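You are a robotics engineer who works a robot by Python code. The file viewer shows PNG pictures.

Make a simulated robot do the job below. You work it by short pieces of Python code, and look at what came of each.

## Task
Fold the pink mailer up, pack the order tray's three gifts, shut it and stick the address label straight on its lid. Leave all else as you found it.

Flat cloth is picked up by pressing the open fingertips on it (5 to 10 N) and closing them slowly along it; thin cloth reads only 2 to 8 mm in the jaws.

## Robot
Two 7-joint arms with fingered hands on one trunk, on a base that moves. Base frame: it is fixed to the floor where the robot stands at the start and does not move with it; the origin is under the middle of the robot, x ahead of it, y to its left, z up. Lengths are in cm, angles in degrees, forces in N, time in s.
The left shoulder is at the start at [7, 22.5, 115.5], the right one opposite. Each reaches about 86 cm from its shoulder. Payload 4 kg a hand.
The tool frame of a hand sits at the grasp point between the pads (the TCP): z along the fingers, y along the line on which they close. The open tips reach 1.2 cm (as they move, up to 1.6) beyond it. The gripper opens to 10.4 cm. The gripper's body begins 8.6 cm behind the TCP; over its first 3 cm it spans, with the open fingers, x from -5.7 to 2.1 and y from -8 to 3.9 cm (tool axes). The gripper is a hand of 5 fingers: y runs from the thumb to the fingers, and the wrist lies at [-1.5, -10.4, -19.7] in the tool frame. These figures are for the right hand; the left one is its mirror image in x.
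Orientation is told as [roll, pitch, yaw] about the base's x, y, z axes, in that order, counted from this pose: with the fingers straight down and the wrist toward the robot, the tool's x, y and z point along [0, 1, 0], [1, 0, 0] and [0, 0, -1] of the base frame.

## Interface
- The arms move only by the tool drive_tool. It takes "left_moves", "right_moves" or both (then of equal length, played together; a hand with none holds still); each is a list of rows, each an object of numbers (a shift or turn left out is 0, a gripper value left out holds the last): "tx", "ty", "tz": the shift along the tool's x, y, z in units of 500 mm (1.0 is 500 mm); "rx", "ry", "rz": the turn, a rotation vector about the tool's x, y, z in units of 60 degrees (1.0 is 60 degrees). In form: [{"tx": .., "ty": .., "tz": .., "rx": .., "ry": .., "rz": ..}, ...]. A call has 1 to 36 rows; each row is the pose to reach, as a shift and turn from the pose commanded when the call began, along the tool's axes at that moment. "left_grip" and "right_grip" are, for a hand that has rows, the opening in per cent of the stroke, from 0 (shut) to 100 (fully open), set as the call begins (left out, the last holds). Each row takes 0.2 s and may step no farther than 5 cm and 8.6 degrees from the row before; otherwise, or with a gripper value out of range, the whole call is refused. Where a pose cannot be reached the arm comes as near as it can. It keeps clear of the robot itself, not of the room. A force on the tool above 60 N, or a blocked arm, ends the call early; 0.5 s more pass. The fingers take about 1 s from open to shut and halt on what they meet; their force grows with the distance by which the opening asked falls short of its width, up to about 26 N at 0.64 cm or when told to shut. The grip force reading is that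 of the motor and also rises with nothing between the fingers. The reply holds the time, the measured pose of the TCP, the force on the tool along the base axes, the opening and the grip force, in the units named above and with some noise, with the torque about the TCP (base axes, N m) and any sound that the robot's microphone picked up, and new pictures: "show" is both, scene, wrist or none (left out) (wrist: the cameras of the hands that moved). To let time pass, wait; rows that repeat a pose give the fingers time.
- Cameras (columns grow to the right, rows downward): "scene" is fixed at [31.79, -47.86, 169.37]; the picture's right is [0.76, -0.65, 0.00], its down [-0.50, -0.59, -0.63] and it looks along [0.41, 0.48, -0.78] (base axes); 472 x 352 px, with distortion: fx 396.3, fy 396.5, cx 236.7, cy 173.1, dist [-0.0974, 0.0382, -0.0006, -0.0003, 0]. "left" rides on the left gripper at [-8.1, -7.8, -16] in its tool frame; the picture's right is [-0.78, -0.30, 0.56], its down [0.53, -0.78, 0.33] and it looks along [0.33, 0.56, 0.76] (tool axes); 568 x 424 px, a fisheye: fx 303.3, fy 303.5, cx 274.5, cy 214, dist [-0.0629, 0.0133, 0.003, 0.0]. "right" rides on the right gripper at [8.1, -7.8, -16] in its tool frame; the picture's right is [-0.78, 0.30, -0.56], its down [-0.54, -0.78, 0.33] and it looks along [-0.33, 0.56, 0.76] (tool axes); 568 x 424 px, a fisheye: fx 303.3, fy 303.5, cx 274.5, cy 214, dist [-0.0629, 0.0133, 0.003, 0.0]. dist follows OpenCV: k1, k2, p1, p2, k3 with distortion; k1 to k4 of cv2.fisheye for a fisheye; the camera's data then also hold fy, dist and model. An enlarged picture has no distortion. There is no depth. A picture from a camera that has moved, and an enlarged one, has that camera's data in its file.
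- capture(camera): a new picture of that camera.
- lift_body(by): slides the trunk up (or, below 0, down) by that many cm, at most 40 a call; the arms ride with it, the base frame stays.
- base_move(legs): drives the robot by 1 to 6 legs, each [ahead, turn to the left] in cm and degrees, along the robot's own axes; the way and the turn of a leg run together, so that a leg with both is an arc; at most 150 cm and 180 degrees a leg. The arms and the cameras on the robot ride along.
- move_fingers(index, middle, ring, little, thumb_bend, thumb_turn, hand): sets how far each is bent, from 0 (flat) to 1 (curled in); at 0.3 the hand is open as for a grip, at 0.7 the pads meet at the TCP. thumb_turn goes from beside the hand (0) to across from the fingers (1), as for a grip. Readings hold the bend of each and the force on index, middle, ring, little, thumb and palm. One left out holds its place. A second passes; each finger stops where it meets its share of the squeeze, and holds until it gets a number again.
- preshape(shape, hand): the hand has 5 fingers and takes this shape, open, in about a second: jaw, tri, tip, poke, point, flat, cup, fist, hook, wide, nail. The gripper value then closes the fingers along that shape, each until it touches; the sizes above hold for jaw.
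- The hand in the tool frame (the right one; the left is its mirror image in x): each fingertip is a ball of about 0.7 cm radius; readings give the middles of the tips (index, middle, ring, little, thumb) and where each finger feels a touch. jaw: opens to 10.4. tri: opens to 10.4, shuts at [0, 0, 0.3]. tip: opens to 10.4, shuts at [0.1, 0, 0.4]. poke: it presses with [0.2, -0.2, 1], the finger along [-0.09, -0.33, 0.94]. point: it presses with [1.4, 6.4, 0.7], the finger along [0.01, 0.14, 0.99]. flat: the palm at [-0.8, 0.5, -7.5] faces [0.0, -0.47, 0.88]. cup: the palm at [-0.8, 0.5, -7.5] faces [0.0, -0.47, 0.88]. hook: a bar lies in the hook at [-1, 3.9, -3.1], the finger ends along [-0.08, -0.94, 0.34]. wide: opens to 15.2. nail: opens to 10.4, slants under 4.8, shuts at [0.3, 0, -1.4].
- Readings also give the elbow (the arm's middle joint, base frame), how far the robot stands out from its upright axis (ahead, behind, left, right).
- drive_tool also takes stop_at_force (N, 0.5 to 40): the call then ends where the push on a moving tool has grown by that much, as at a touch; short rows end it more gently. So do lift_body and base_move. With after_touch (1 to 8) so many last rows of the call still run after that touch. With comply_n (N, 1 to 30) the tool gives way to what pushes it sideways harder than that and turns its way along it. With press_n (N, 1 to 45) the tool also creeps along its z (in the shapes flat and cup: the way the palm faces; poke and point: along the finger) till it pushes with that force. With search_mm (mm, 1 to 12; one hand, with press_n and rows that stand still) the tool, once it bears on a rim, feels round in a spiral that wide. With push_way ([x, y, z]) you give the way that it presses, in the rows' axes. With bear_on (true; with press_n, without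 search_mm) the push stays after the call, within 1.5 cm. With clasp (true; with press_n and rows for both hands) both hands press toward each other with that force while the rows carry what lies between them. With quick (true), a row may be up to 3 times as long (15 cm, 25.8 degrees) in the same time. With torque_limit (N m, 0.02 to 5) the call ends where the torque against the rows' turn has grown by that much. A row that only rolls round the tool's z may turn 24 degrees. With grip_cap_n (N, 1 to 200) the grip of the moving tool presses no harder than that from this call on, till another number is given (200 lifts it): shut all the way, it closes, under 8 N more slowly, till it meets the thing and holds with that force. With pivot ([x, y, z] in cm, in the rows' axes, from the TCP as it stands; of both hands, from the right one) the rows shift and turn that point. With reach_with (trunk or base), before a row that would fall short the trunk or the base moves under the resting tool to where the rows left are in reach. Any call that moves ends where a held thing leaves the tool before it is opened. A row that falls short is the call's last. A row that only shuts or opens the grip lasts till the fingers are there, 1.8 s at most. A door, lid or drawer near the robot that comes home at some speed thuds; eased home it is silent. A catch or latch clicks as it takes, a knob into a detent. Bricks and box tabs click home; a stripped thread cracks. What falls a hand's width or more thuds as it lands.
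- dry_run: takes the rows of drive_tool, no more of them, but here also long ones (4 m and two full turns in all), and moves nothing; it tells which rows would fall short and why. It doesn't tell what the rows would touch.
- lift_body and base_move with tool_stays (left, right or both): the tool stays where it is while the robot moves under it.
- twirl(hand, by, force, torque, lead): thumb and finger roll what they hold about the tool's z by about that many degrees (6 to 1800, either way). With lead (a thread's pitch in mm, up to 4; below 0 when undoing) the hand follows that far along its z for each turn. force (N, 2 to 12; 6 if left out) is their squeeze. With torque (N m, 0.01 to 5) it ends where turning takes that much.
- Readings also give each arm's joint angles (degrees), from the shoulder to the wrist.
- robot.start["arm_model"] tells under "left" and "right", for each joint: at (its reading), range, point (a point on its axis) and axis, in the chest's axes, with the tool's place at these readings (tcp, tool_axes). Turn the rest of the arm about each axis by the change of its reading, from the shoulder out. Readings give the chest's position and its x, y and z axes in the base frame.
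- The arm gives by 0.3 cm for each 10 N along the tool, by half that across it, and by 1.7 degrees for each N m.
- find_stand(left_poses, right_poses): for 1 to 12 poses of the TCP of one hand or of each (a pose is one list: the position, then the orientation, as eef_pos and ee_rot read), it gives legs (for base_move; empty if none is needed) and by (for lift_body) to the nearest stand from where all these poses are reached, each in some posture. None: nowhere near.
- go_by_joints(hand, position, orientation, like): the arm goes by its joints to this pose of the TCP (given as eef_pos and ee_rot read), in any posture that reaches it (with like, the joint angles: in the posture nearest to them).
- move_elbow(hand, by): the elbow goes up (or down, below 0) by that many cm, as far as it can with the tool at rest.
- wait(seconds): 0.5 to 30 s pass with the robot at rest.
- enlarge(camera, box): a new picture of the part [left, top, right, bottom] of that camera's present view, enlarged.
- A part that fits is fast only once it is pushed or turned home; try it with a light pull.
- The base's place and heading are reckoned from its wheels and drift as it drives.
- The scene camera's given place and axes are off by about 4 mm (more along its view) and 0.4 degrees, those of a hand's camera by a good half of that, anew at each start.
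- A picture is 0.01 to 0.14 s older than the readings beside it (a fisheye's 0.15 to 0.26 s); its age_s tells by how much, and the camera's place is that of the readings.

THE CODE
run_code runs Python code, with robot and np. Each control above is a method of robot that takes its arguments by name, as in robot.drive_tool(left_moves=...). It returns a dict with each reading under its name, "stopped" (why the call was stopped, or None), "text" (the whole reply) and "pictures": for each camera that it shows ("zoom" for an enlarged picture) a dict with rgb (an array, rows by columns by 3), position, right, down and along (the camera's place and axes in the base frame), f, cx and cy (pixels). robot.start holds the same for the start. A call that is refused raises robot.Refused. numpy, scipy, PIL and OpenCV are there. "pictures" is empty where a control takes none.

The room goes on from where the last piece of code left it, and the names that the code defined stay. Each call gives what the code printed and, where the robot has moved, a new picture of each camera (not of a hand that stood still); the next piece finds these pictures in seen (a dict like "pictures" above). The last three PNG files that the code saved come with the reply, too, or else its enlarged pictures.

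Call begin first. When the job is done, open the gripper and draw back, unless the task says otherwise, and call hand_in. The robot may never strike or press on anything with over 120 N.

Request:
begin()

```text
The code runs in /workdir/runs/start0.
time_s: 0.0
left_eef_pos: [59.28, 16.3, 100.42]
left_ee_rot: [0.0, 0.0, 0.0]
left_force: [0.0, 0.4, -0.1]
left_torque: [-0.02, 0.02, -0.01]
left_gripper_width: 10.35
left_grasp_force: 0.2
left_shape: jaw
left_bend: [0.3, 0.3, 0.3, 0.3, 0.3, 0.97]
left_finger forces: [0.1, 0.0, 0.1, 0.0, 0.0, 0.1]
left_fingertips: [[-0.62, 5.8, 0.23], [1.06, 5.9, 0.4], [2.78, 6.0, 0.0], [4.3, 5.69, -1.96], [-0.1, -5.89, 0.25]]
left_joint angles: [48.9, 10.8, -17.7, 104.9, 14.9, -112.6, 21.3]
left_elbow: [32.66, 28.04, 95.81]
right_eef_pos: [43.96, -21.34, 100.16]
right_ee_rot: [0.0, 0.0, -0.1]
right_force: [1.0, 0.2, -0.1]
right_torque: [0.01, 0.04, 0.0]
right_gripper_width: 10.39
right_grasp_force: 0.1
right_shape: jaw
right_bend: [0.3, 0.3, 0.3, 0.3, 0.3, 0.97]
right_finger forces: [0.1, 0.0, 0.1, 0.0, 0.1, 0.0]
right_fingertips: [[0.67, 5.82, 0.31], [-1.09, 5.96, 0.41], [-2.79, 5.91, 0.04], [-4.29, 5.68, -1.85], [0.05, -5.94, 0.14]]
right_joint angles: [67.9, 61.1, -55.1, 137.9, 58.7, -95.3, 66.8]
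right_elbow: [23.75, -50.67, 110.06]
trunk travel left (down, up): [-65.0, 29.0]
robot x, y, heading: [0.23, 0.03, -0.2]
stands out: [66.8, 27.0, 34.4, 57.7]
chest position: [-0.05, -0.0, 115.56]
chest axes: [[1.0, 0.0, -0.0002], [0.0, 1.0, 0.0001], [0.0002, -0.0001, 1.0]]
at 0 s; pictures: scene, right, left
```

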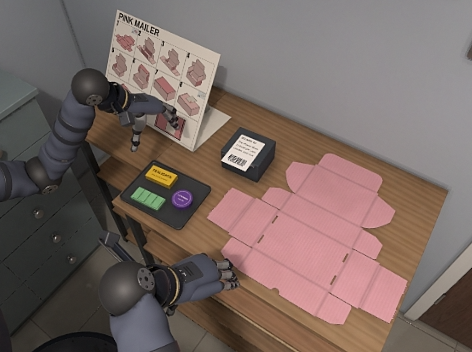

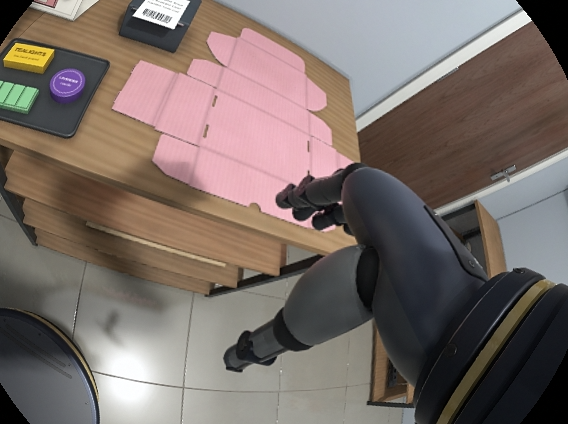

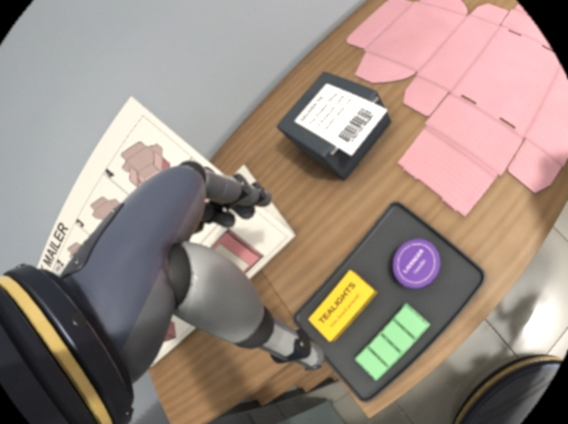

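```python
import time
from PIL import Image
print(robot.start.keys())
print({k:(v if k!='rgb' else v.shape) for k,v in robot.start['pictures']['scene'].items()})
r=robot.enlarge(camera='scene', box=[100,0,240,150])
print(r['text'])
r=robot.enlarge(camera='scene', box=[200,140,420,335])
r=robot.enlarge(camera='scene', box=[110,120,290,240])
print(robot.start['arm_model'])
```

```text
dict_keys(['stopped', 'text', 'time_s', 'left_eef_pos', 'left_ee_rot', 'left_force', 'left_torque', 'left_gripper_width', 'left_grasp_force', 'left_shape', 'left_bend', 'left_finger forces', 'left_fingertips', 'left_joint angles', 'left_elbow', 'right_eef_pos', 'right_ee_rot', 'right_force', 'right_torque', 'right_gripper_width', 'right_grasp_force', 'right_shape', 'right_bend', 'right_finger forces', 'right_fingertips', 'right_joint angles', 'right_elbow', 'trunk travel left (down, up)', 'robot x, y, heading', 'stands out', 'chest position', 'chest axes', 'pictures', 'arm_model'])
{'position': array([ 31.79, -47.86, 169.37]), 'right': array([ 0.7617, -0.648 ,  0.    ]), 'down': array([-0.5032, -0.5915, -0.63  ]), 'along': array([ 0.4082,  0.4798, -0.7766]), 'f': 396.3, 'cx': 236.7, 'cy': 173.1, 'fy': 396.5, 'dist': array([-0.0974,  0.0382, -0.0006, -0.0003,  0.    ]), 'model': 'radial', 'age_s': 0.066, 'rgb': (352, 472, 3)}
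2.27 times; it has an f, cx and cy of its own
{'left': {'at': [48.94, 10.76, -17.66, 104.87, 14.86, -112.57, 21.34], 'range': [[-66.0, 170.0], [-23.0, 147.0], [-147.0, 147.0], [2.0, 144.0], [-164.0, 164.0], [-115.0, 115.0], [-172.0, 172.0]], 'point': [[6.98, 15.51, 0.01], [6.98, 22.51, 0.01], [14.31, 24.36, -6.38], [32.76, 28.07, -19.92], [39.06, 24.95, -12.65], [48.68, 17.87, 4.73], [51.99, 17.87, 0.33]], 'axis': [[0.0, -1.0, 0.0001], [0.6567, 0.0001, 0.7541], [-0.7409, -0.1866, 0.6452], [-0.065, -0.9362, -0.3455], [-0.4561, 0.3358, -0.8241], [-0.2904, -0.9315, -0.2189], [-0.6017, -0.0001, 0.7987]], 'slides': [False, False, False, False, False, False, False], 'tcp': [59.12, 16.37, -15.0], 'tool_axes': [[-0.0002, 1.0, -0.0001], [1.0, 0.0002, -0.0002], [-0.0002, -0.0001, -1.0]]}, 'right': {'at': [67.94, 61.07, -55.1, 137.86, 58.73, -95.33, 66.83], 'range': [[-66.0, 170.0], [-23.0, 147.0], [-147.0, 147.0], [2.0, 144.0], [-164.0, 164.0], [-115.0, 115.0], [-172.0, 172.0]], 'point': [[6.98, -15.49, 0.01], [6.98, -22.49, 0.01], [11.42, -31.16, -1.79], [23.54, -50.58, -5.46], [28.0, -42.09, -2.25], [33.44, -22.79, 4.28], [36.75, -22.8, -0.11]], 'axis': [[0.0, -1.0, 0.0001], [-0.3754, -0.0001, -0.9269], [0.4484, -0.8752, -0.1815], [-0.1562, -0.2767, 0.9482], [0.2579, 0.9152, 0.3096], [0.7339, -0.394, 0.5533], [0.6017, -0.0009, -0.7987]], 'slides': [False, False, False, False, False, False, False], 'tcp': [43.88, -21.31, -15.45], 'tool_axes': [[0.001, 1.0, -0.0004], [1.0, -0.001, -0.0001], [-0.0001, -0.0004, -1.0]]}}
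at 0 s; pictures: 002_zoom.png, 003_zoom.png, 004_zoom.png
```

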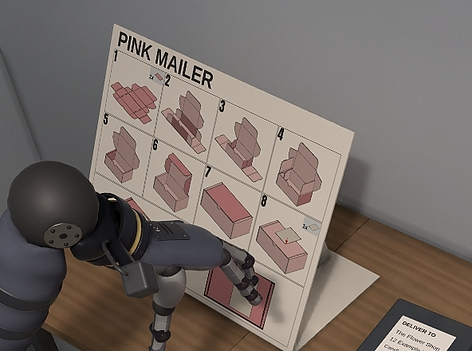

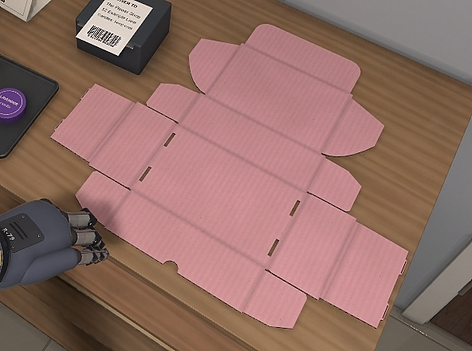

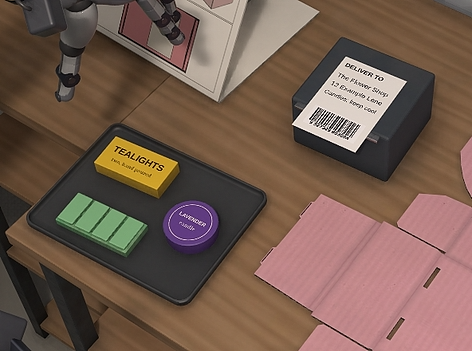

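```python
r=robot.enlarge(camera='scene', box=[108,18,168,66])
r=robot.enlarge(camera='scene', box=[155,35,215,90])
r=robot.enlarge(camera='scene', box=[105,45,170,95])
```

```text
at 0 s; pictures: 005_zoom.png, 006_zoom.png, 007_zoom.png
```

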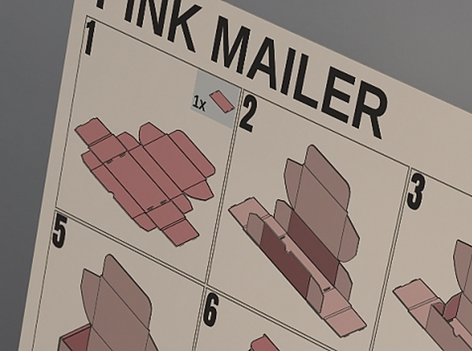

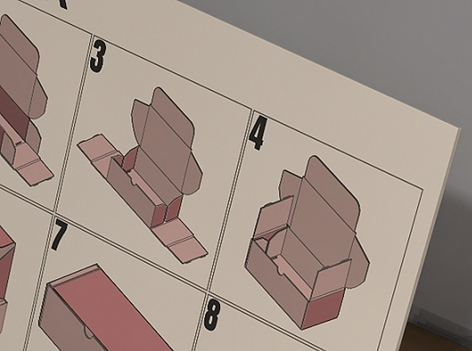

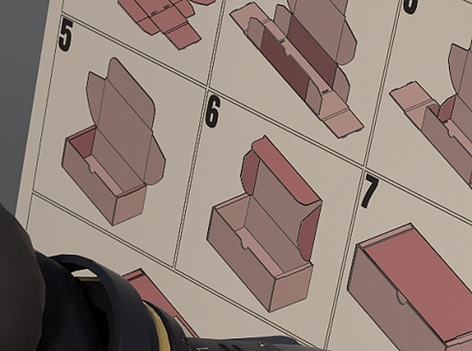

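```python
import cv2, json
from scipy.spatial.transform import Rotation as Rot, Slerp
np.set_printoptions(precision=2, suppress=True, linewidth=160)
R0=np.array([[0,1,0],[1,0,0],[0,0,-1.]]).T
def rpy2R(e): return Rot.from_euler('xyz',e,degrees=True).as_matrix()@R0
def R2rpy(R): return Rot.from_matrix(R@R0.T).as_euler('xyz',degrees=True)
ST={'last':robot.start}
CMD={h:(np.array(robot.start[h+'_eef_pos'],float), rpy2R(robot.start[h+'_ee_rot'])) for h in ('left','right')}
def upd(r):
    if 'left_eef_pos' in r: ST['last']=r
    return r
def meas(h):
    r=ST['last']; return np.array(r[h+'_eef_pos'],float), rpy2R(r[h+'_ee_rot'])
def brief(r=None,hands=('left','right')):
    r=r or ST['last']
    s=f"t={r['time_s']} stopped={r['stopped']}"
    for h in hands:
        s+=f"\n {h}: pos {r[h+'_eef_pos']} rot {r[h+'_ee_rot']} F {r[h+'_force']} T {r[h+'_torque']} w {r[h+'_gripper_width']} gF {r[h+'_grasp_force']} ff {r[h+'_finger forces']}"
    print(s)
def rows_from(p0,Ra,poses):
    out=[]
    for p,R in poses:
        t=Ra.T@(np.array(p)-p0)/50.
        rv=Rot.from_matrix(Ra.T@R).as_rotvec(degrees=True)/60.
        out.append(dict(tx=float(t[0]),ty=float(t[1]),tz=float(t[2]),rx=float(rv[0]),ry=float(rv[1]),rz=float(rv[2])))
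    return out
def interp(pa,Ra,pb,Rb,n):
    rv=Rot.from_matrix(Ra.T@Rb).as_rotvec()
    return [(pa+(pb-pa)*k/n, Ra@Rot.from_rotvec(rv*k/n).as_matrix()) for k in range(1,n+1)]
def nsteps(pa,Ra,pb,Rb,ds,da):
    a=np.degrees(Rot.from_matrix(Ra.T@Rb).magnitude())
    return max(1,int(np.ceil(np.linalg.norm(pb-pa)/ds-1e-9)),int(np.ceil(a/da-1e-9)))
def ray(pic,u,v):
    fx=pic['f']; fy=pic.get('fy',fx)
    K=np.array([[fx,0,pic['cx']],[0,fy,pic['cy']],[0,0,1.]])
    pt=np.array([[[u,v]]],float)
    m=pic.get('model')
    if m is None or 'dist' not in pic: x,y=(u-pic['cx'])/fx,(v-pic['cy'])/fy
    elif m=='radial': x,y=cv2.undistortPointsIter(pt,K,np.array(pic['dist']),None,None,(3,50,1e-9))[0,0]
    else: x,y=cv2.fisheye.undistortPoints(pt,K,np.array(pic['dist'],float).reshape(4,1))[0,0]
    d=x*np.array(pic['right'])+y*np.array(pic['down'])+np.array(pic['along'])
    return np.array(pic['position'],float), d/np.linalg.norm(d)
def onz(pic,u,v,z):
    o,d=ray(pic,u,v); return o+d*(z-o[2])/d[2]
def proj(pic,P):
    P=np.atleast_2d(np.array(P,float))-np.array(pic['position'])
    c=np.stack([P@np.array(pic['right']),P@np.array(pic['down']),P@np.array(pic['along'])],1)
    fx=pic['f']; fy=pic.get('fy',fx); m=pic.get('model')
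    if m is None or 'dist' not in pic:
        x,y=c[:,0]/c[:,2],c[:,1]/c[:,2]
    elif m=='radial':
        k1,k2,p1,p2,k3=pic['dist']; x0,y0=c[:,0]/c[:,2],c[:,1]/c[:,2]; r2=x0**2+y0**2
        f=1+k1*r2+k2*r2**2+k3*r2**3
        x=x0*f+2*p1*x0*y0+p2*(r2+2*x0**2); y=y0*f+p1*(r2+2*y0**2)+2*p2*x0*y0
    else:
        k=pic['dist']; rr=np.hypot(c[:,0],c[:,1])+1e-12; th=np.arctan2(rr,c[:,2])
        td=th*(1+k[0]*th**2+k[1]*th**4+k[2]*th**6+k[3]*th**8)
        x=td*c[:,0]/rr; y=td*c[:,1]/rr
    return np.stack([fx*x+pic['cx'],fy*y+pic['cy']],1)
def tri(obs):
    A=np.zeros((3,3)); b=np.zeros(3); rs=[]
    for pic,u,v in obs:
        o,d=ray(pic,u,v); M=np.eye(3)-np.outer(d,d); A+=M; b+=M@o; rs.append((o,M))
    P=np.linalg.solve(A,b)
    return P,[round(float(np.linalg.norm(M@(P-o))),2) for o,M in rs]
S0=robot.start['pictures']
print({k:(v if k!='rgb' else v.shape) for k,v in S0['left'].items()})
# triangulate some points
for nm,o in {
 'candle':[(S0['scene'],182,198),(S0['left'],416,262),(S0['right'],67,82)],
 'slotLfar':[(S0['scene'],278.5,218.5),(S0['left'],469,99),(S0['right'],215,100)],
 'slotLnear':[(S0['scene'],267,235),(S0['left'],507,122),(S0['right'],206,131)],
 }.items(): print(nm,tri(o))
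print(robot.start['text'])
```

```text
{'position': array([ 51.38,   8.26, 116.59]), 'right': array([-0.3 , -0.78, -0.56]), 'down': array([-0.78,  0.54, -0.33]), 'along': array([ 0.56,  0.33, -0.76]), 'f': 303.3, 'cx': 274.5, 'cy': 214.0, 'fy': 303.5, 'dist': array([-0.06,  0.01,  0.  ,  0.  ]), 'model': 'fisheye', 'age_s': 0.182, 'rgb': (424, 568, 3)}
candle (array([60.14,  9.28, 81.65]), [0.76, 0.39, 0.46])
slotLfar (array([ 76.34, -11.56,  79.46]), [0.99, 0.82, 0.61])
slotLnear (array([ 69.75, -13.51,  79.45]), [1.72, 1.1, 0.87])
time_s: 0.0
left_eef_pos: [59.28, 16.3, 100.42]
left_ee_rot: [0.0, 0.0, 0.0]
left_force: [0.0, 0.4, -0.1]
left_torque: [-0.02, 0.02, -0.01]
left_gripper_width: 10.35
left_grasp_force: 0.2
left_shape: jaw
left_bend: [0.3, 0.3, 0.3, 0.3, 0.3, 0.97]
left_finger forces: [0.1, 0.0, 0.1, 0.0, 0.0, 0.1]
left_fingertips: [[-0.62, 5.8, 0.23], [1.06, 5.9, 0.4], [2.78, 6.0, 0.0], [4.3, 5.69, -1.96], [-0.1, -5.89, 0.25]]
left_joint angles: [48.9, 10.8, -17.7, 104.9, 14.9, -112.6, 21.3]
left_elbow: [32.66, 28.04, 95.81]
right_eef_pos: [43.96, -21.34, 100.16]
right_ee_rot: [0.0, 0.0, -0.1]
right_force: [1.0, 0.2, -0.1]
right_torque: [0.01, 0.04, 0.0]
right_gripper_width: 10.39
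right_grasp_force: 0.1
right_shape: jaw
right_bend: [0.3, 0.3, 0.3, 0.3, 0.3, 0.97]
right_finger forces: [0.1, 0.0, 0.1, 0.0, 0.1, 0.0]
right_fingertips: [[0.67, 5.82, 0.31], [-1.09, 5.96, 0.41], [-2.79, 5.91, 0.04], [-4.29, 5.68, -1.85], [0.05, -5.94, 0.14]]
right_joint angles: [67.9, 61.1, -55.1, 137.9, 58.7, -95.3, 66.8]
right_elbow: [23.75, -50.67, 110.06]
trunk travel left (down, up): [-65.0, 29.0]
robot x, y, heading: [0.23, 0.03, -0.2]
stands out: [66.8, 27.0, 34.4, 57.7]
chest position: [-0.05, -0.0, 115.56]
chest axes: [[1.0, 0.0, -0.0002], [0.0, 1.0, 0.0001], [0.0002, -0.0001, 1.0]]
at 0 s; pictures: none, as the robot has not moved
```

```python
def sync(h=None):
    for k in ([h] if h else ['left','right']): CMD[k]=meas(k)
def asR(o):
    o=np.array(o,float); return rpy2R(o) if o.shape==(3,) else o
def plan(left=None,right=None,ds=3.0,da=7.0):
    W={h:[(np.array(p,float),asR(o)) for p,o in w] for h,w in (('left',left),('right',right)) if w}
    n=max(len(w) for w in W.values())
    cur={h:CMD[h] for h in W}; P={h:[] for h in W}
    for i in range(n):
        tg={h:W[h][min(i,len(W[h])-1)] for h in W}
        k=max(nsteps(*cur[h],*tg[h],ds,da) for h in W)
        for h in W:
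            P[h]+=interp(*cur[h],*tg[h],k); cur[h]=tg[h]
    return P
def run(P,quiet=False,**kw):
    n=len(next(iter(P.values()))); r=None
    for s in range(0,n,36):
        a={h+'_moves':rows_from(*CMD[h],P[h][s:s+36]) for h in P}
        r=upd(robot.drive_tool(**a,**kw))
        for h in P: CMD[h]=P[h][s:s+36][-1]
        if r['stopped'] or 'press_n' in kw or 'comply_n' in kw:
            for h in P: sync(h)
        else:
            for h in P:
                e=np.linalg.norm(meas(h)[0]-CMD[h][0]); ea=np.degrees(Rot.from_matrix(meas(h)[1].T@CMD[h][1]).magnitude())
                if e>0.6 or ea>3: print(f'  !{h} off by {e:.2f} cm {ea:.1f} deg')
        if r['stopped']: break
    ex=[l for l in r['text'].split('\n') if not any(l.startswith(k) for k in ('left_','right_','time_s','trunk travel','robot x','stands out','chest','at '))]
    if ex: print('  >>',' | '.join(ex))
    if not quiet: brief(r,tuple(P.keys()))
    return r
def move(left=None,right=None,ds=3.0,da=7.0,**kw):
    return run(plan(left,right,ds,da),**kw)
def dry(left=None,right=None):
    a={}
    for h,w in (('left',left),('right',right)):
        if w: a[h+'_moves']=rows_from(*CMD[h],[(np.array(p,float),asR(o)) for p,o in w])
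    r=robot.dry_run(**a); print(r['text']); return r
def save(pic,name,scale=1,pts=None,box=None):
    im=np.ascontiguousarray(pic['rgb'] if isinstance(pic,dict) else pic).copy()
    ox=oy=0
    if box is not None: im=im[box[1]:box[3],box[0]:box[2]]; ox,oy=box[:2]
    if scale!=1: im=cv2.resize(im,None,fx=scale,fy=scale,interpolation=cv2.INTER_CUBIC)
    if pts is not None:
        for u,v in pts: cv2.drawMarker(im,(int(round((u-ox+.5)*scale-.5)),int(round((v-oy+.5)*scale-.5))),(0,255,0),cv2.MARKER_CROSS,7,1)
    Image.fromarray(im).save(name)
def zoom(cam,box):
    return robot.enlarge(camera=cam,box=[int(b) for b in box])['pictures']['zoom']
def cap(cam): return robot.capture(camera=cam)['pictures'][cam]
r=move(left=[([45,30,108],[0,0,0])])
z=zoom('scene',[100,60,220,150])
```

```text
>> left joints allow a turn about the tool's z of: [210.0, -130.0]
t=2.1 stopped=None
 left: pos [44.86, 29.82, 108.21] rot [0.0, -0.1, 0.0] F [0.6, -0.1, 0.0] T [0.01, 0.0, -0.01] w 10.35 gF 0.0 ff [0.1, 0.0, 0.1, 0.1, 0.0, 0.0]
at 2 s; pictures: scene, left, 009_zoom.png
```

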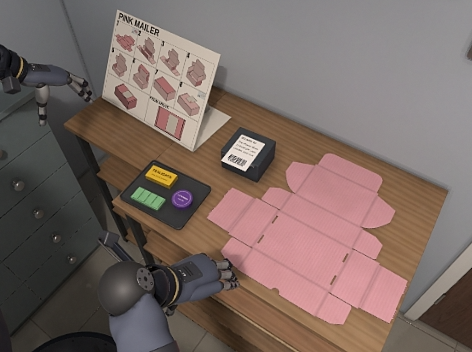

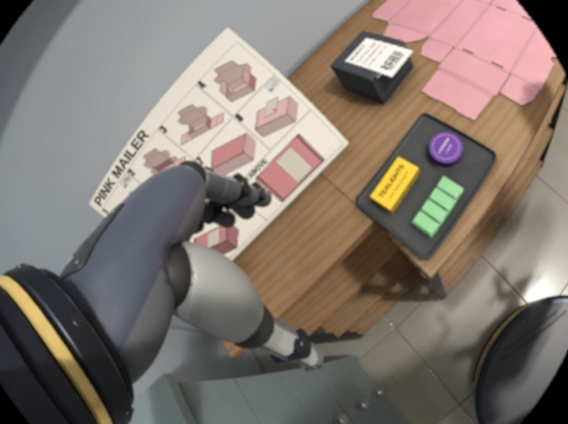

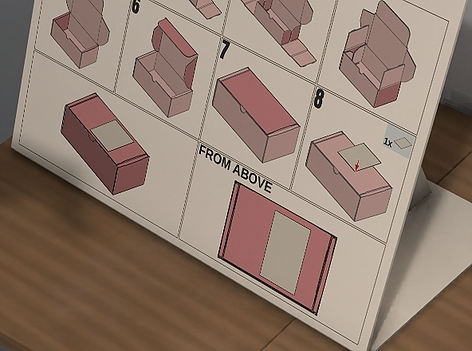

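```python
z1=zoom('scene',[128,58,180,100])
z2=zoom('scene',[148,80,208,140])
z3=zoom('scene',[105,72,150,115])
SC0=seen['scene']; L1=seen['left']
```

```text
at 2 s; pictures: 011_zoom.png, 012_zoom.png, 013_zoom.png
```

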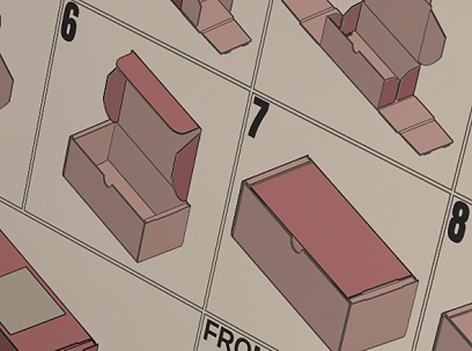

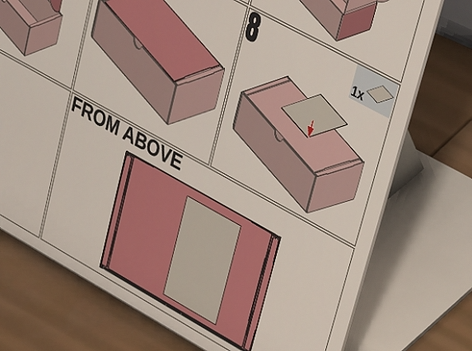

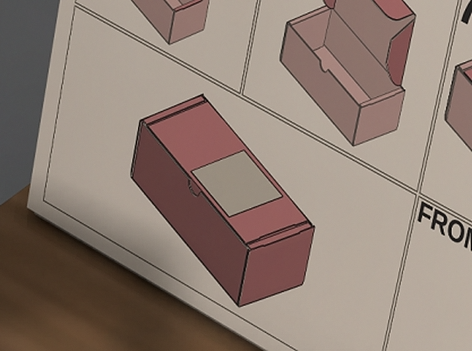

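```python
def tiles(cam,box,w=78,h=58,ov=6):
    T=[]
    y=box[1]
    while True:
        x=box[0]
        while True:
            W,H=(472,352) if cam=='scene' else (568,424)
            xx=min(x,W-w); yy=min(y,H-h)
            T.append(zoom(cam,[xx,yy,xx+w,yy+h]))
            if x+w>=box[2]: break
            x+=w-ov
        if y+h>=box[3]: break
        y+=h-ov
    return T
def warp(pics,O,U,V,nu,nv):
    # pixel (i,j) -> O+U*i+V*j
    ii,jj=np.meshgrid(np.arange(nu),np.arange(nv))
    P=(np.array(O)[None]+ii.reshape(-1,1)*np.array(U)[None]+jj.reshape(-1,1)*np.array(V)[None])
    out=np.zeros((nv,nu,3),np.uint8); best=np.full((nv,nu),-1e9)
    for pic in pics:
        uv=proj(pic,P).reshape(nv,nu,2).astype(np.float32); H,W=pic['rgb'].shape[:2]
        m=np.minimum(np.minimum(uv[...,0],W-1-uv[...,0]),np.minimum(uv[...,1],H-1-uv[...,1]))
        m[((P-pic['position'])@pic['along']).reshape(nv,nu)<0]=-1
        im=cv2.remap(pic['rgb'],uv[...,0],uv[...,1],cv2.INTER_LINEAR)
        k=(m>best)&(m>=0); out[k]=im[k]; best[k]=m[k]
    return out
def ortho(pics,x0,x1,y0,y1,z,s=16,grid=5,name=None):
    # up = +x, left = +y
    im=warp(pics,[x1,y1,z],[0,-1/s,0],[-1/s,0,0],int((y1-y0)*s),int((x1-x0)*s))
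    if grid:
        for x in np.arange(np.ceil(x0/grid)*grid,x1,grid):
            v=int((x1-x)*s); cv2.line(im,(0,v),(12,v),(255,255,0),1); cv2.putText(im,f'{x:g}',(14,v+4),0,0.4,(255,255,0),1)
            for y in np.arange(np.ceil(y0/grid)*grid,y1,grid): cv2.drawMarker(im,(int((y1-y)*s),v),(0,255,255),cv2.MARKER_CROSS,5,1)
        for y in np.arange(np.ceil(y0/grid)*grid,y1,grid):
            u=int((y1-y)*s); cv2.putText(im,f'{y:g}',(u-8,12),0,0.4,(255,255,0),1)
    if name: Image.fromarray(im).save(name)
    return im
TB=tiles('scene',[105,120,420,335])
print(len(TB))
ortho(TB,50,110,-62,28,79.3,s=14,name='o1.png')
TC=tiles('scene',[100,5,230,155])
# card corners
c=[tri([(SC0,117.5,9.5),(L1,88,207)]),tri([(SC0,220.5,54.5),(L1,229,28)]),tri([(SC0,193,151),(L1,349,144)])]
print(c)
A,B,C=[k[0] for k in c]
im=warp(TC,A,(B-A)/1100,(C-B)/900,1100,900); Image.fromarray(im).save('card.png')
```

```text
25
[(array([ 80.66,  70.22, 104.94]), [0.43, 0.43]), (array([ 88.44,  25.5 , 106.26]), [0.22, 0.22]), (array([73.78, 22.33, 79.74]), [0.57, 0.57])]
at 2 s; pictures: o1.png, card.png
```

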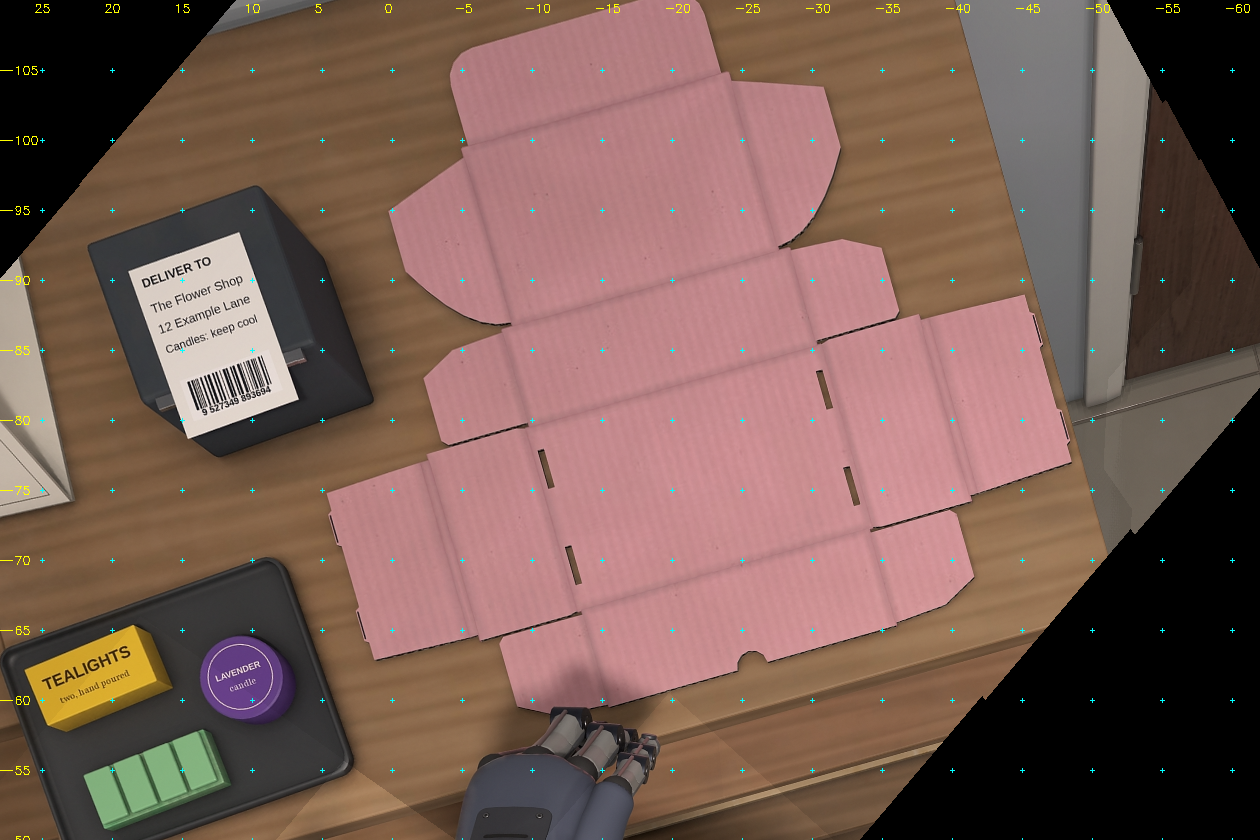

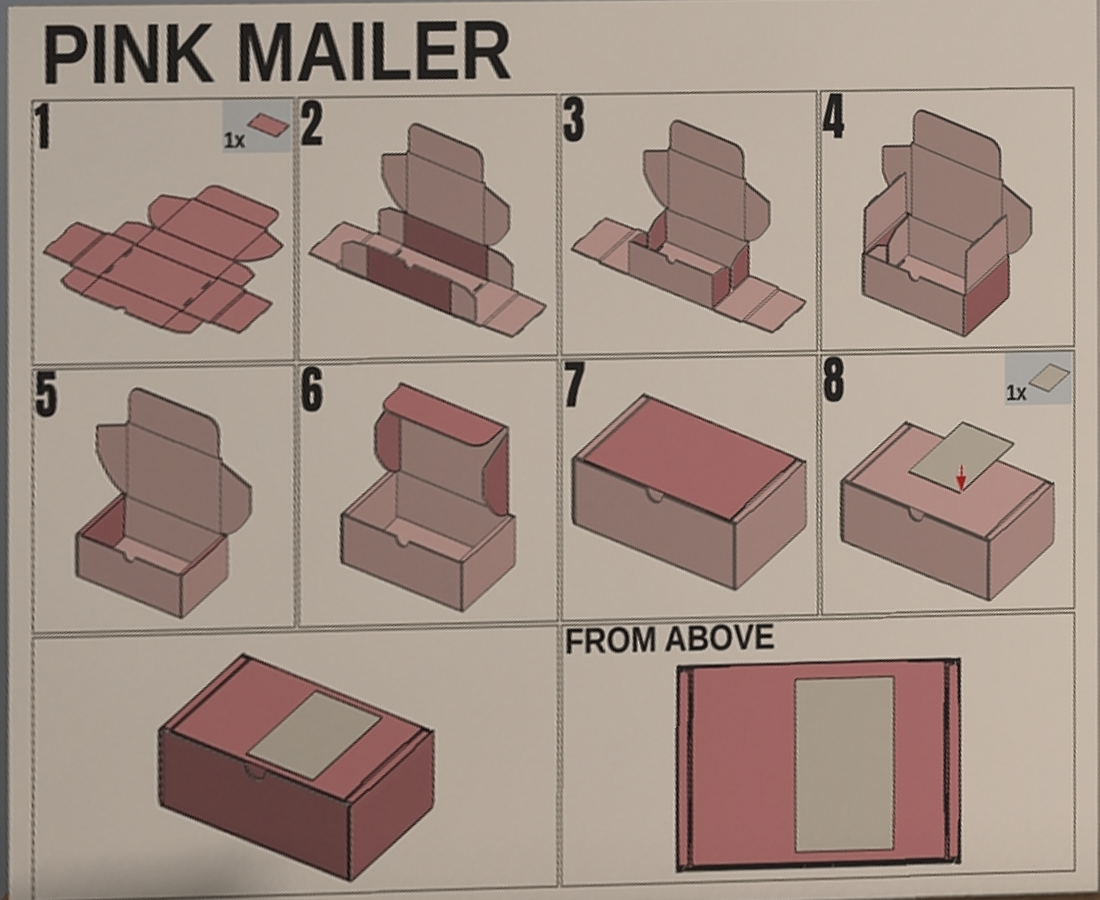

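```python
R0p=S0['right']
for nm,(u,v,z) in {'cab floor corner':(370,403,0),'cab floor 2':(376,330,0),'table leg':(207,294,0),'table leg L':(33,245,0),'base edge':(97,400,15),'door bottom':(358,130,0)}.items():
    print(nm,onz(R0p,u,v,z))
ortho([S0['right']],-40,130,-130,60,0,s=5,grid=20,name='o1.png')
save(S0['right'],'r.png',2)
```

```text
cab floor corner [  45.83 -166.41    0.  ]
cab floor 2 [  92.09 -155.69    0.  ]
table leg [ 68.32 -48.8    0.  ]
table leg L [46.51 22.6   0.  ]
base edge [ 11.36 -23.41  15.  ]
door bottom [ 238.93 -107.43    0.  ]
at 2 s; pictures: o1.png, r.png
```

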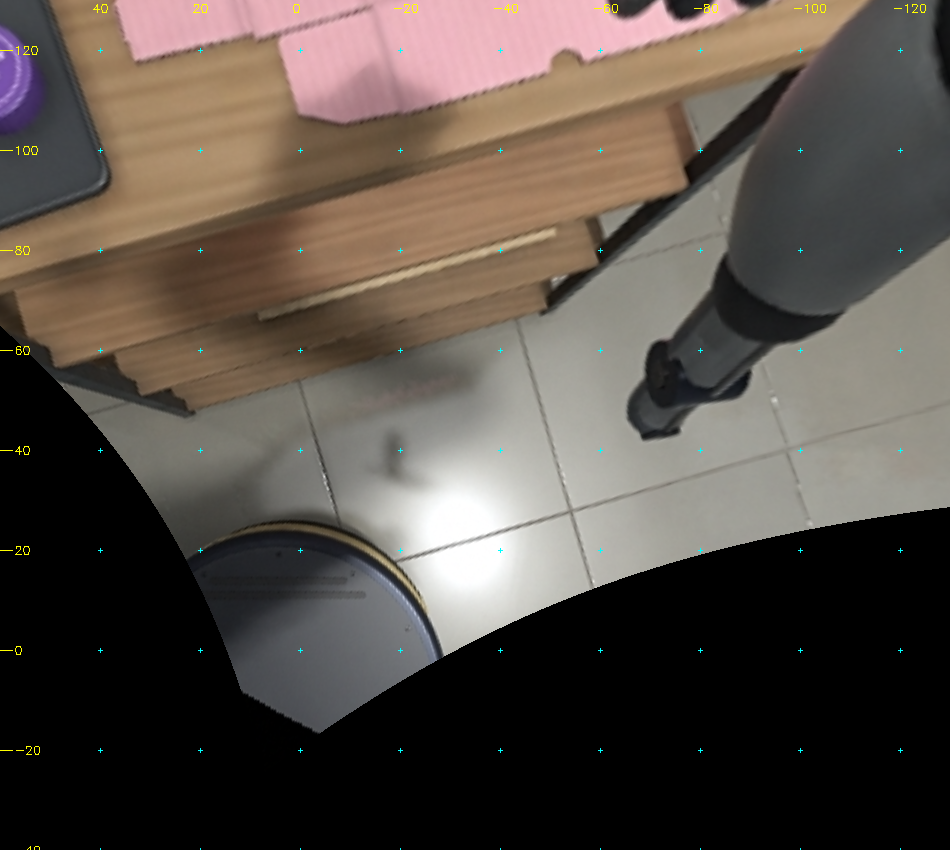

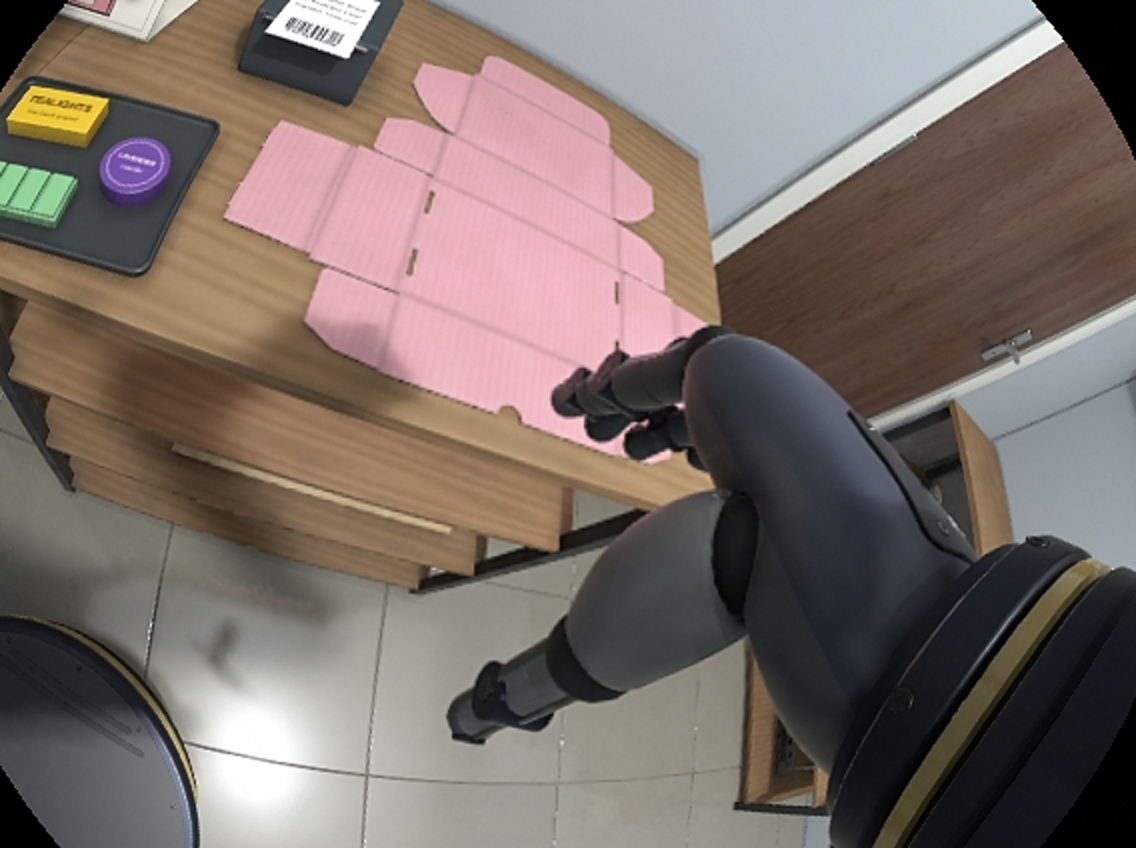

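```python
r=move(left=[([45,22,106],[0,0,0])],right=[([45,-22,106],[0,0,0])])
r=upd(robot.lift_body(by=10)); sync(); print(r['stopped'],r['stands out'],r['chest position'])
th=np.radians(16); tgt=np.array([76,-22])-56*np.array([np.cos(th),np.sin(th)])
d=tgt-np.array([0.23,0.03]); a=np.degrees(np.arctan2(d[1],d[0])); print(tgt,a,np.linalg.norm(d))
r=upd(robot.base_move(legs=[[0,float(a+0.2)],[float(np.linalg.norm(d)),0],[0,float(16-a)]])); sync()
print(r['text'])
```

```text
>> left joints allow a turn about the tool's z of: [220.0, -130.0] | right joints allow a turn about the tool's z of: [130.0, -230.0]
t=3.2 stopped=None
 left: pos [44.86, 22.05, 106.17] rot [0.1, 0.0, 0.1] F [0.7, -0.2, 0.0] T [0.02, 0.03, 0.0] w 10.35 gF 0.0 ff [0.1, 0.0, 0.0, 0.0, 0.0, 0.0]
 right: pos [44.87, -21.85, 105.86] rot [0.0, 0.0, 0.0] F [-0.7, -0.1, 0.2] T [0.01, 0.02, 0.0] w 10.39 gF 0.2 ff [0.0, 0.0, 0.0, 0.0, 0.1, 0.1]
None [52.6, 27.0, 56.9, 57.2] [0.06, -0.04, 125.4]
[ 22.17 -37.44] -59.64740273788409 43.41673561783557
time_s: 13.5
left_eef_pos: [56.4, -1.09, 116.17]
left_ee_rot: [0.1, 0.0, 19.3]
left_force: [-1.3, -0.6, -0.3]
left_torque: [-0.01, -0.01, 0.02]
left_gripper_width: 10.35
left_grasp_force: 0.1
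left_shape: jaw
left_bend: [0.3, 0.3, 0.3, 0.3, 0.3, 0.97]
left_finger forces: [0.0, 0.0, 0.0, 0.0, 0.0, 0.0]
left_fingertips: [[-0.62, 5.8, 0.23], [1.06, 5.9, 0.4], [2.78, 6.0, 0.0], [4.3, 5.69, -1.96], [-0.1, -5.89, 0.25]]
left_joint angles: [72.4, 57.0, -45.8, 132.9, 66.8, -103.8, 61.9]
left_elbow: [29.22, 18.38, 120.81]
right_eef_pos: [70.98, -42.69, 115.78]
right_ee_rot: [-0.2, 0.1, 19.2]
right_force: [0.4, -0.3, 0.3]
right_torque: [-0.01, -0.03, -0.02]
right_gripper_width: 10.39
right_grasp_force: 0.0
right_shape: jaw
right_bend: [0.3, 0.3, 0.3, 0.3, 0.3, 0.97]
right_finger forces: [0.1, 0.0, 0.1, 0.1, 0.0, 0.0]
right_fingertips: [[0.67, 5.82, 0.31], [-1.09, 5.96, 0.41], [-2.79, 5.91, 0.04], [-4.29, 5.68, -1.85], [0.05, -5.94, 0.14]]
right_joint angles: [75.7, 58.6, -50.5, 132.9, 67.5, -101.2, 63.1]
right_elbow: [61.72, -75.51, 122.04]
trunk travel left (down, up): [-75.0, 19.0]
robot x, y, heading: [21.27, -36.98, 18.9]
stands out: [52.5, 27.0, 56.9, 57.2]
chest position: [21.3, -36.77, 125.48]
chest axes: [[0.9442, 0.3295, -0.0001], [-0.3295, 0.9442, -0.0003], [0.0, 0.0004, 1.0]]
at 13 s; pictures: scene, right, left
```

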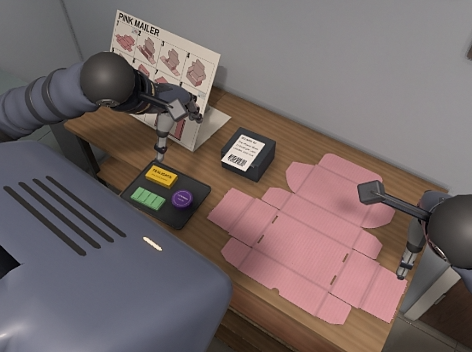

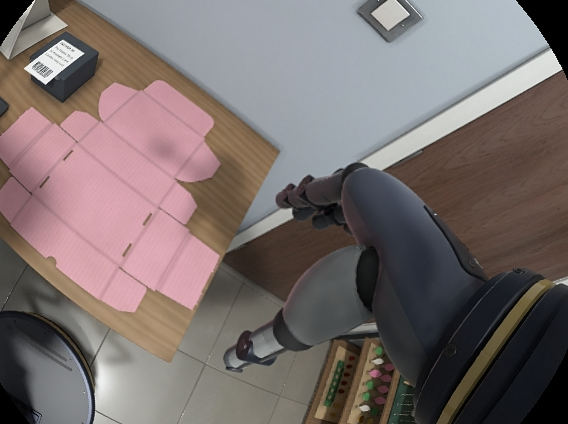

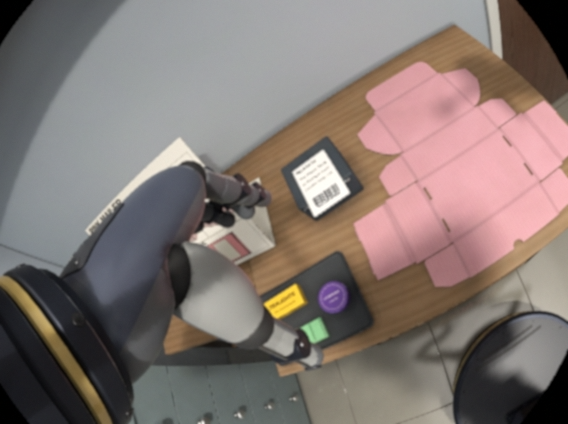

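```python
P1=dict(seen)
print(seen['scene']['position'])
HS={}
for sh in ['tri','tip','nail','poke','point','flat','cup','fist','hook','wide','jaw']:
    r=upd(robot.preshape(shape=sh,hand='right')); HS[sh]=(r['right_bend'],r['right_fingertips'],r['right_gripper_width'])
    print(sh,HS[sh])
FB=[]
for b in [0,0.1,0.2,0.3,0.4,0.5,0.6,0.7,0.8,0.9,1.0]:
    r=upd(robot.move_fingers(index=b,middle=b,ring=b,little=b,thumb_bend=0.0,thumb_turn=0,hand='right'))
    FB.append((b,r['right_bend'],r['right_fingertips'])); print(FB[-1])
r=upd(robot.move_fingers(index=0,middle=0,ring=0,little=0,hand='right'))
TBn=[]
for tt in [0,0.5,1.0]:
  for b in [0,0.15,0.3,0.5,0.7,1.0]:
    r=upd(robot.move_fingers(thumb_bend=b,thumb_turn=tt,hand='right'))
    TBn.append((tt,b,r['right_bend'][4:],r['right_fingertips'][4])); print(TBn[-1])
r=upd(robot.preshape(shape='jaw',hand='right'))
```

```text
[ 31.79 -47.86 169.37]
tri ([0.31, 0.3, 0.93, 0.92, 0.3, 0.97], [[0.86, 5.73, 0.33], [-0.89, 5.91, 0.34], [-2.44, -0.68, -5.08], [-3.72, -0.92, -5.46], [0.05, -5.94, 0.14]], 10.23)
tip ([0.31, 0.92, 0.95, 0.96, 0.3, 0.97], [[0.02, 5.64, 0.31], [-0.9, -0.22, -4.51], [-2.5, -0.71, -5.41], [-3.74, -0.94, -6.13], [-0.04, -5.94, 0.26]], 10.16)
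nail ([0.31, 0.93, 0.95, 0.96, 0.3, 0.97], [[0.02, 5.64, 0.31], [-0.87, -0.27, -4.69], [-2.5, -0.71, -5.41], [-3.74, -0.94, -6.13], [-0.04, -5.94, 0.26]], 10.17)
poke ([0.67, 0.9, 0.93, 0.93, 1.0, 0.96], [[0.18, 0.72, 0.56], [-0.91, -0.31, -4.2], [-2.52, -0.77, -5.16], [-3.92, -0.8, -5.78], [1.05, 0.08, -3.98]], 0.0)
point ([0.26, 0.96, 0.98, 0.96, 0.97, 0.57], [[1.37, 6.62, -0.12], [-0.97, -0.8, -5.16], [-2.52, -1.0, -6.05], [-3.92, -0.91, -6.11], [1.89, 3.41, -2.8]], 0.0)
flat ([0.03, 0.06, 0.08, 0.14, 0.34, 0.14], [[1.26, 9.32, -2.11], [-1.13, 9.77, -1.08], [-3.24, 8.94, -1.59], [-5.65, 6.71, -2.8], [4.23, 5.64, -4.69]], 9.59)
cup ([0.0, 0.0, 0.0, 0.0, 0.7, 0.12], [[1.86, 9.91, -2.77], [-0.99, 10.96, -2.43], [-3.82, 9.89, -2.49], [-6.32, 7.69, -3.91], [5.22, 4.32, -3.69]], 5.93)
fist ([0.99, 0.97, 0.96, 0.95, 0.87, 0.64], [[0.63, -0.51, -5.55], [-0.85, -0.82, -5.15], [-2.54, -1.13, -5.71], [-3.78, -1.1, -6.01], [2.22, 2.05, -1.88]], 0.01)
hook ([0.56, 0.49, 0.56, 0.62, 0.77, 0.19], [[0.84, 3.49, -1.47], [-1.19, 4.04, -0.78], [-2.91, 3.18, -1.52], [-4.67, 2.45, -2.78], [4.82, 4.92, -4.19]], 3.98)
wide ([0.15, 0.19, 0.17, 0.05, 0.0, 0.81], [[0.58, 8.17, -1.35], [-1.14, 7.92, -1.23], [-2.69, 7.87, -1.48], [-4.56, 7.38, -3.3], [0.51, -7.98, -1.18]], 12.77)
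jaw ([0.3, 0.3, 0.28, 0.26, 0.33, 0.98], [[0.64, 5.88, 0.18], [-1.1, 6.06, 0.27], [-2.6, 6.21, -0.19], [-4.43, 6.06, -2.02], [0.18, -5.93, 0.1]], 9.68)
(0, [0.16, 0.06, 0.0, 0.1, 0.01, 0.61], [[1.01, 7.61, -0.58], [-1.03, 9.87, -1.4], [-3.29, 9.77, -2.36], [-5.18, 6.99, -2.85], [5.4, -7.66, -1.95]])
(0.1, [0.09, 0.1, 0.1, 0.1, 0.05, 0.25], [[0.96, 8.58, -1.27], [-1.09, 9.18, -0.76], [-3.14, 8.67, -1.23], [-4.98, 6.99, -2.94], [9.65, -5.96, -6.18]])
(0.2, [0.19, 0.2, 0.2, 0.18, 0.0, 0.02], [[0.8, 7.36, -0.46], [-1.18, 7.59, 0.07], [-2.87, 7.43, -0.53], [-4.6, 6.47, -2.39], [10.75, -4.64, -9.0]])
(0.3, [0.3, 0.3, 0.3, 0.29, 0.0, 0.05], [[0.57, 5.83, 0.32], [-1.08, 6.06, 0.4], [-2.86, 5.91, -0.04], [-4.4, 5.72, -1.91], [10.75, -4.64, -9.0]])
(0.4, [0.4, 0.4, 0.4, 0.39, 0.0, 0.05], [[0.58, 4.55, 0.42], [-1.15, 4.6, 0.4], [-2.79, 4.56, 0.01], [-4.33, 4.83, -1.5], [10.75, -4.64, -9.0]])
(0.5, [0.5, 0.5, 0.5, 0.41, 0.0, 0.05], [[0.6, 3.3, 0.32], [-1.07, 3.34, 0.37], [-2.87, 3.38, 0.06], [-4.54, 4.5, -1.26], [10.75, -4.64, -9.0]])
(0.6, [0.6, 0.6, 0.6, 0.45, 0.0, 0.05], [[0.62, 2.0, 0.44], [-1.09, 2.02, 0.45], [-2.75, 2.15, 0.04], [-4.62, 3.93, -1.21], [10.75, -4.64, -9.0]])
(0.7, [0.7, 0.7, 0.69, 0.54, 0.0, 0.05], [[0.6, 0.7, 0.36], [-1.1, 0.82, 0.35], [-2.78, 0.8, 0.09], [-4.14, 2.55, -0.82], [10.75, -4.64, -9.0]])
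(0.8, [0.77, 0.8, 0.79, 0.61, 0.0, 0.05], [[0.52, -0.62, -0.73], [-0.95, -0.93, -1.63], [-2.46, -1.08, -1.86], [-4.14, 1.7, -0.87], [10.75, -4.64, -9.0]])
(0.9, [0.85, 0.9, 0.89, 0.66, 0.0, 0.05], [[0.4, -1.68, -2.63], [-0.98, -1.45, -3.77], [-2.35, -1.66, -4.14], [-4.11, 1.0, -0.95], [10.75, -4.64, -9.0]])
(1.0, [0.93, 1.0, 0.99, 0.72, 0.0, 0.05], [[0.37, -1.47, -4.62], [-0.93, -0.75, -5.75], [-2.44, -1.08, -6.28], [-4.02, -0.05, -1.18], [10.75, -4.64, -9.0]])
(0, 0, [0.0, 0.05], [10.75, -4.64, -9.0])
(0, 0.15, [0.12, 0.06], [10.82, -4.09, -8.57])
(0, 0.3, [0.29, 0.01], [10.83, -2.78, -8.08])
(0, 0.5, [0.4, 0.09], [10.06, -0.43, -7.39])
(0, 0.7, [0.33, 0.09], [9.64, 1.3, -6.79])
(0, 1.0, [0.96, 0.26], [5.64, 4.11, -5.04])
(0.5, 0, [0.07, 0.39], [7.47, -6.63, -3.03])
(0.5, 0.15, [0.21, 0.51], [7.1, -6.77, -2.72])
(0.5, 0.3, [0.31, 0.52], [7.12, -5.56, -2.07])
(0.5, 0.5, [0.32, 0.57], [7.02, -4.42, -1.62])
(0.5, 0.7, [0.1, 0.49], [6.34, -1.68, -1.03])
(0.5, 1.0, [0.97, 0.24], [3.71, 3.33, -3.31])
(1.0, 0, [0.12, 0.49], [6.84, -6.93, -2.66])
(1.0, 0.15, [0.24, 0.95], [0.4, -7.1, -0.29])
(1.0, 0.3, [0.32, 1.0], [0.05, -6.03, 0.1])
(1.0, 0.5, [0.32, 1.0], [-0.15, -4.81, 0.37])
(1.0, 0.7, [0.32, 1.0], [-0.1, -1.58, 0.52])
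(1.0, 1.0, [0.78, 0.9], [0.52, 1.65, -0.37])
at 63 s; pictures: scene, right
```

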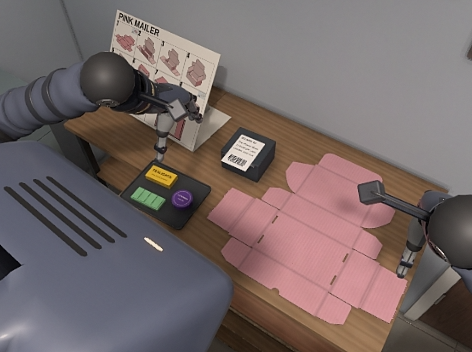

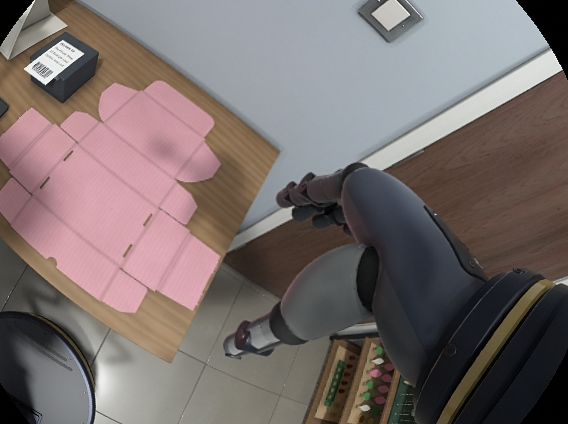

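```python
r=move(right=[([72,-25,108],[70,0,16])])
def wait(s=0.5): return upd(robot.wait(seconds=s))
def grip(h,pct,n=1,**kw):
    return run({h:[CMD[h]]*n},quiet=True,**{h+'_grip':pct},**kw)
def handview(h,pic,name=None,s=24):
    p,R=meas(h)
    # view in tool y-z plane: right=+y, down=+z
    O=p+R@np.array([0,-16,-24]); im=warp(pic,O,R[:,1]/s,R[:,2]/s,int(29*s),int(28*s))
    for y in range(-16,13,2):
        for z in range(-24,4,2): cv2.drawMarker(im,(int((y+16)*s),int((z+24)*s)),(0,255,255) if (y or z) else (255,0,0),cv2.MARKER_CROSS,3 if (y or z) else 12,1)
    for t in ST['last'][h+'_fingertips']: cv2.circle(im,(int((t[1]+16)*s),int((t[2]+24)*s)),int(.7*s),(0,255,0),1)
    return im
p,R=meas('right'); c=proj(seen['scene'],p+R@np.array([0,-2,-9]))[0]; print(c)
bx=[c[0]-115,c[1]-86,c[0]+115,c[1]+86]
ims=[]
for sh,g in [('jaw',100),('nail',35),('point',None),('poke',None)]:
    robot.preshape(shape=sh,hand='right')
    if g is not None: grip('right',g)
    r=wait(1.5); print(sh,r['right_bend'],r['right_fingertips'],r['right_gripper_width'])
    ims.append(handview('right',tiles('scene',bx,w=120,h=90),s=20))
Image.fromarray(np.vstack([np.hstack(ims[:2]),np.hstack(ims[2:])])).save('hand.png')
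```

```text
>> right joints allow a turn about the tool's z of: [130.0, -360.0]
t=65.6 stopped=None
 right: pos [72.0, -24.82, 107.98] rot [70.1, 0.3, 15.9] F [-0.4, -0.1, -0.1] T [0.01, 0.01, -0.01] w 10.28 gF 0.0 ff [0.0, 0.0, 0.1, 0.0, 0.1, 0.1]
[360.05 217.61]
  >> right joints allow a turn about the tool's z of: [130.0, -360.0]
jaw [0.31, 0.3, 0.3, 0.3, 0.3, 0.97] [[0.51, 5.73, 0.28], [-1.03, 5.84, 0.38], [-2.75, 5.99, 0.1], [-4.28, 5.72, -1.87], [-0.06, -5.93, 0.14]] 10.28
  >> right joints allow a turn about the tool's z of: [130.0, -360.0]
nail [0.67, 0.93, 0.95, 0.96, 0.47, 1.0] [[0.15, 2.55, -1.4], [-0.98, -0.29, -4.69], [-2.43, -0.63, -5.64], [-3.76, -0.83, -6.15], [0.07, -2.57, -1.5]] 3.61
point [0.29, 1.0, 1.0, 1.0, 0.99, 0.87] [[1.41, 6.29, 0.01], [-0.93, -0.67, -5.7], [-2.46, -1.02, -6.24], [-3.71, -1.0, -6.69], [1.77, 3.17, -2.6]] 9.6
poke [0.71, 0.93, 0.95, 0.96, 1.0, 1.0] [[0.2, 0.02, 0.27], [-0.83, -0.35, -4.69], [-2.52, -0.76, -5.52], [-3.77, -0.99, -6.24], [0.64, -0.31, -4.1]] 0.0
at 79 s; pictures: scene, right, hand.png
```

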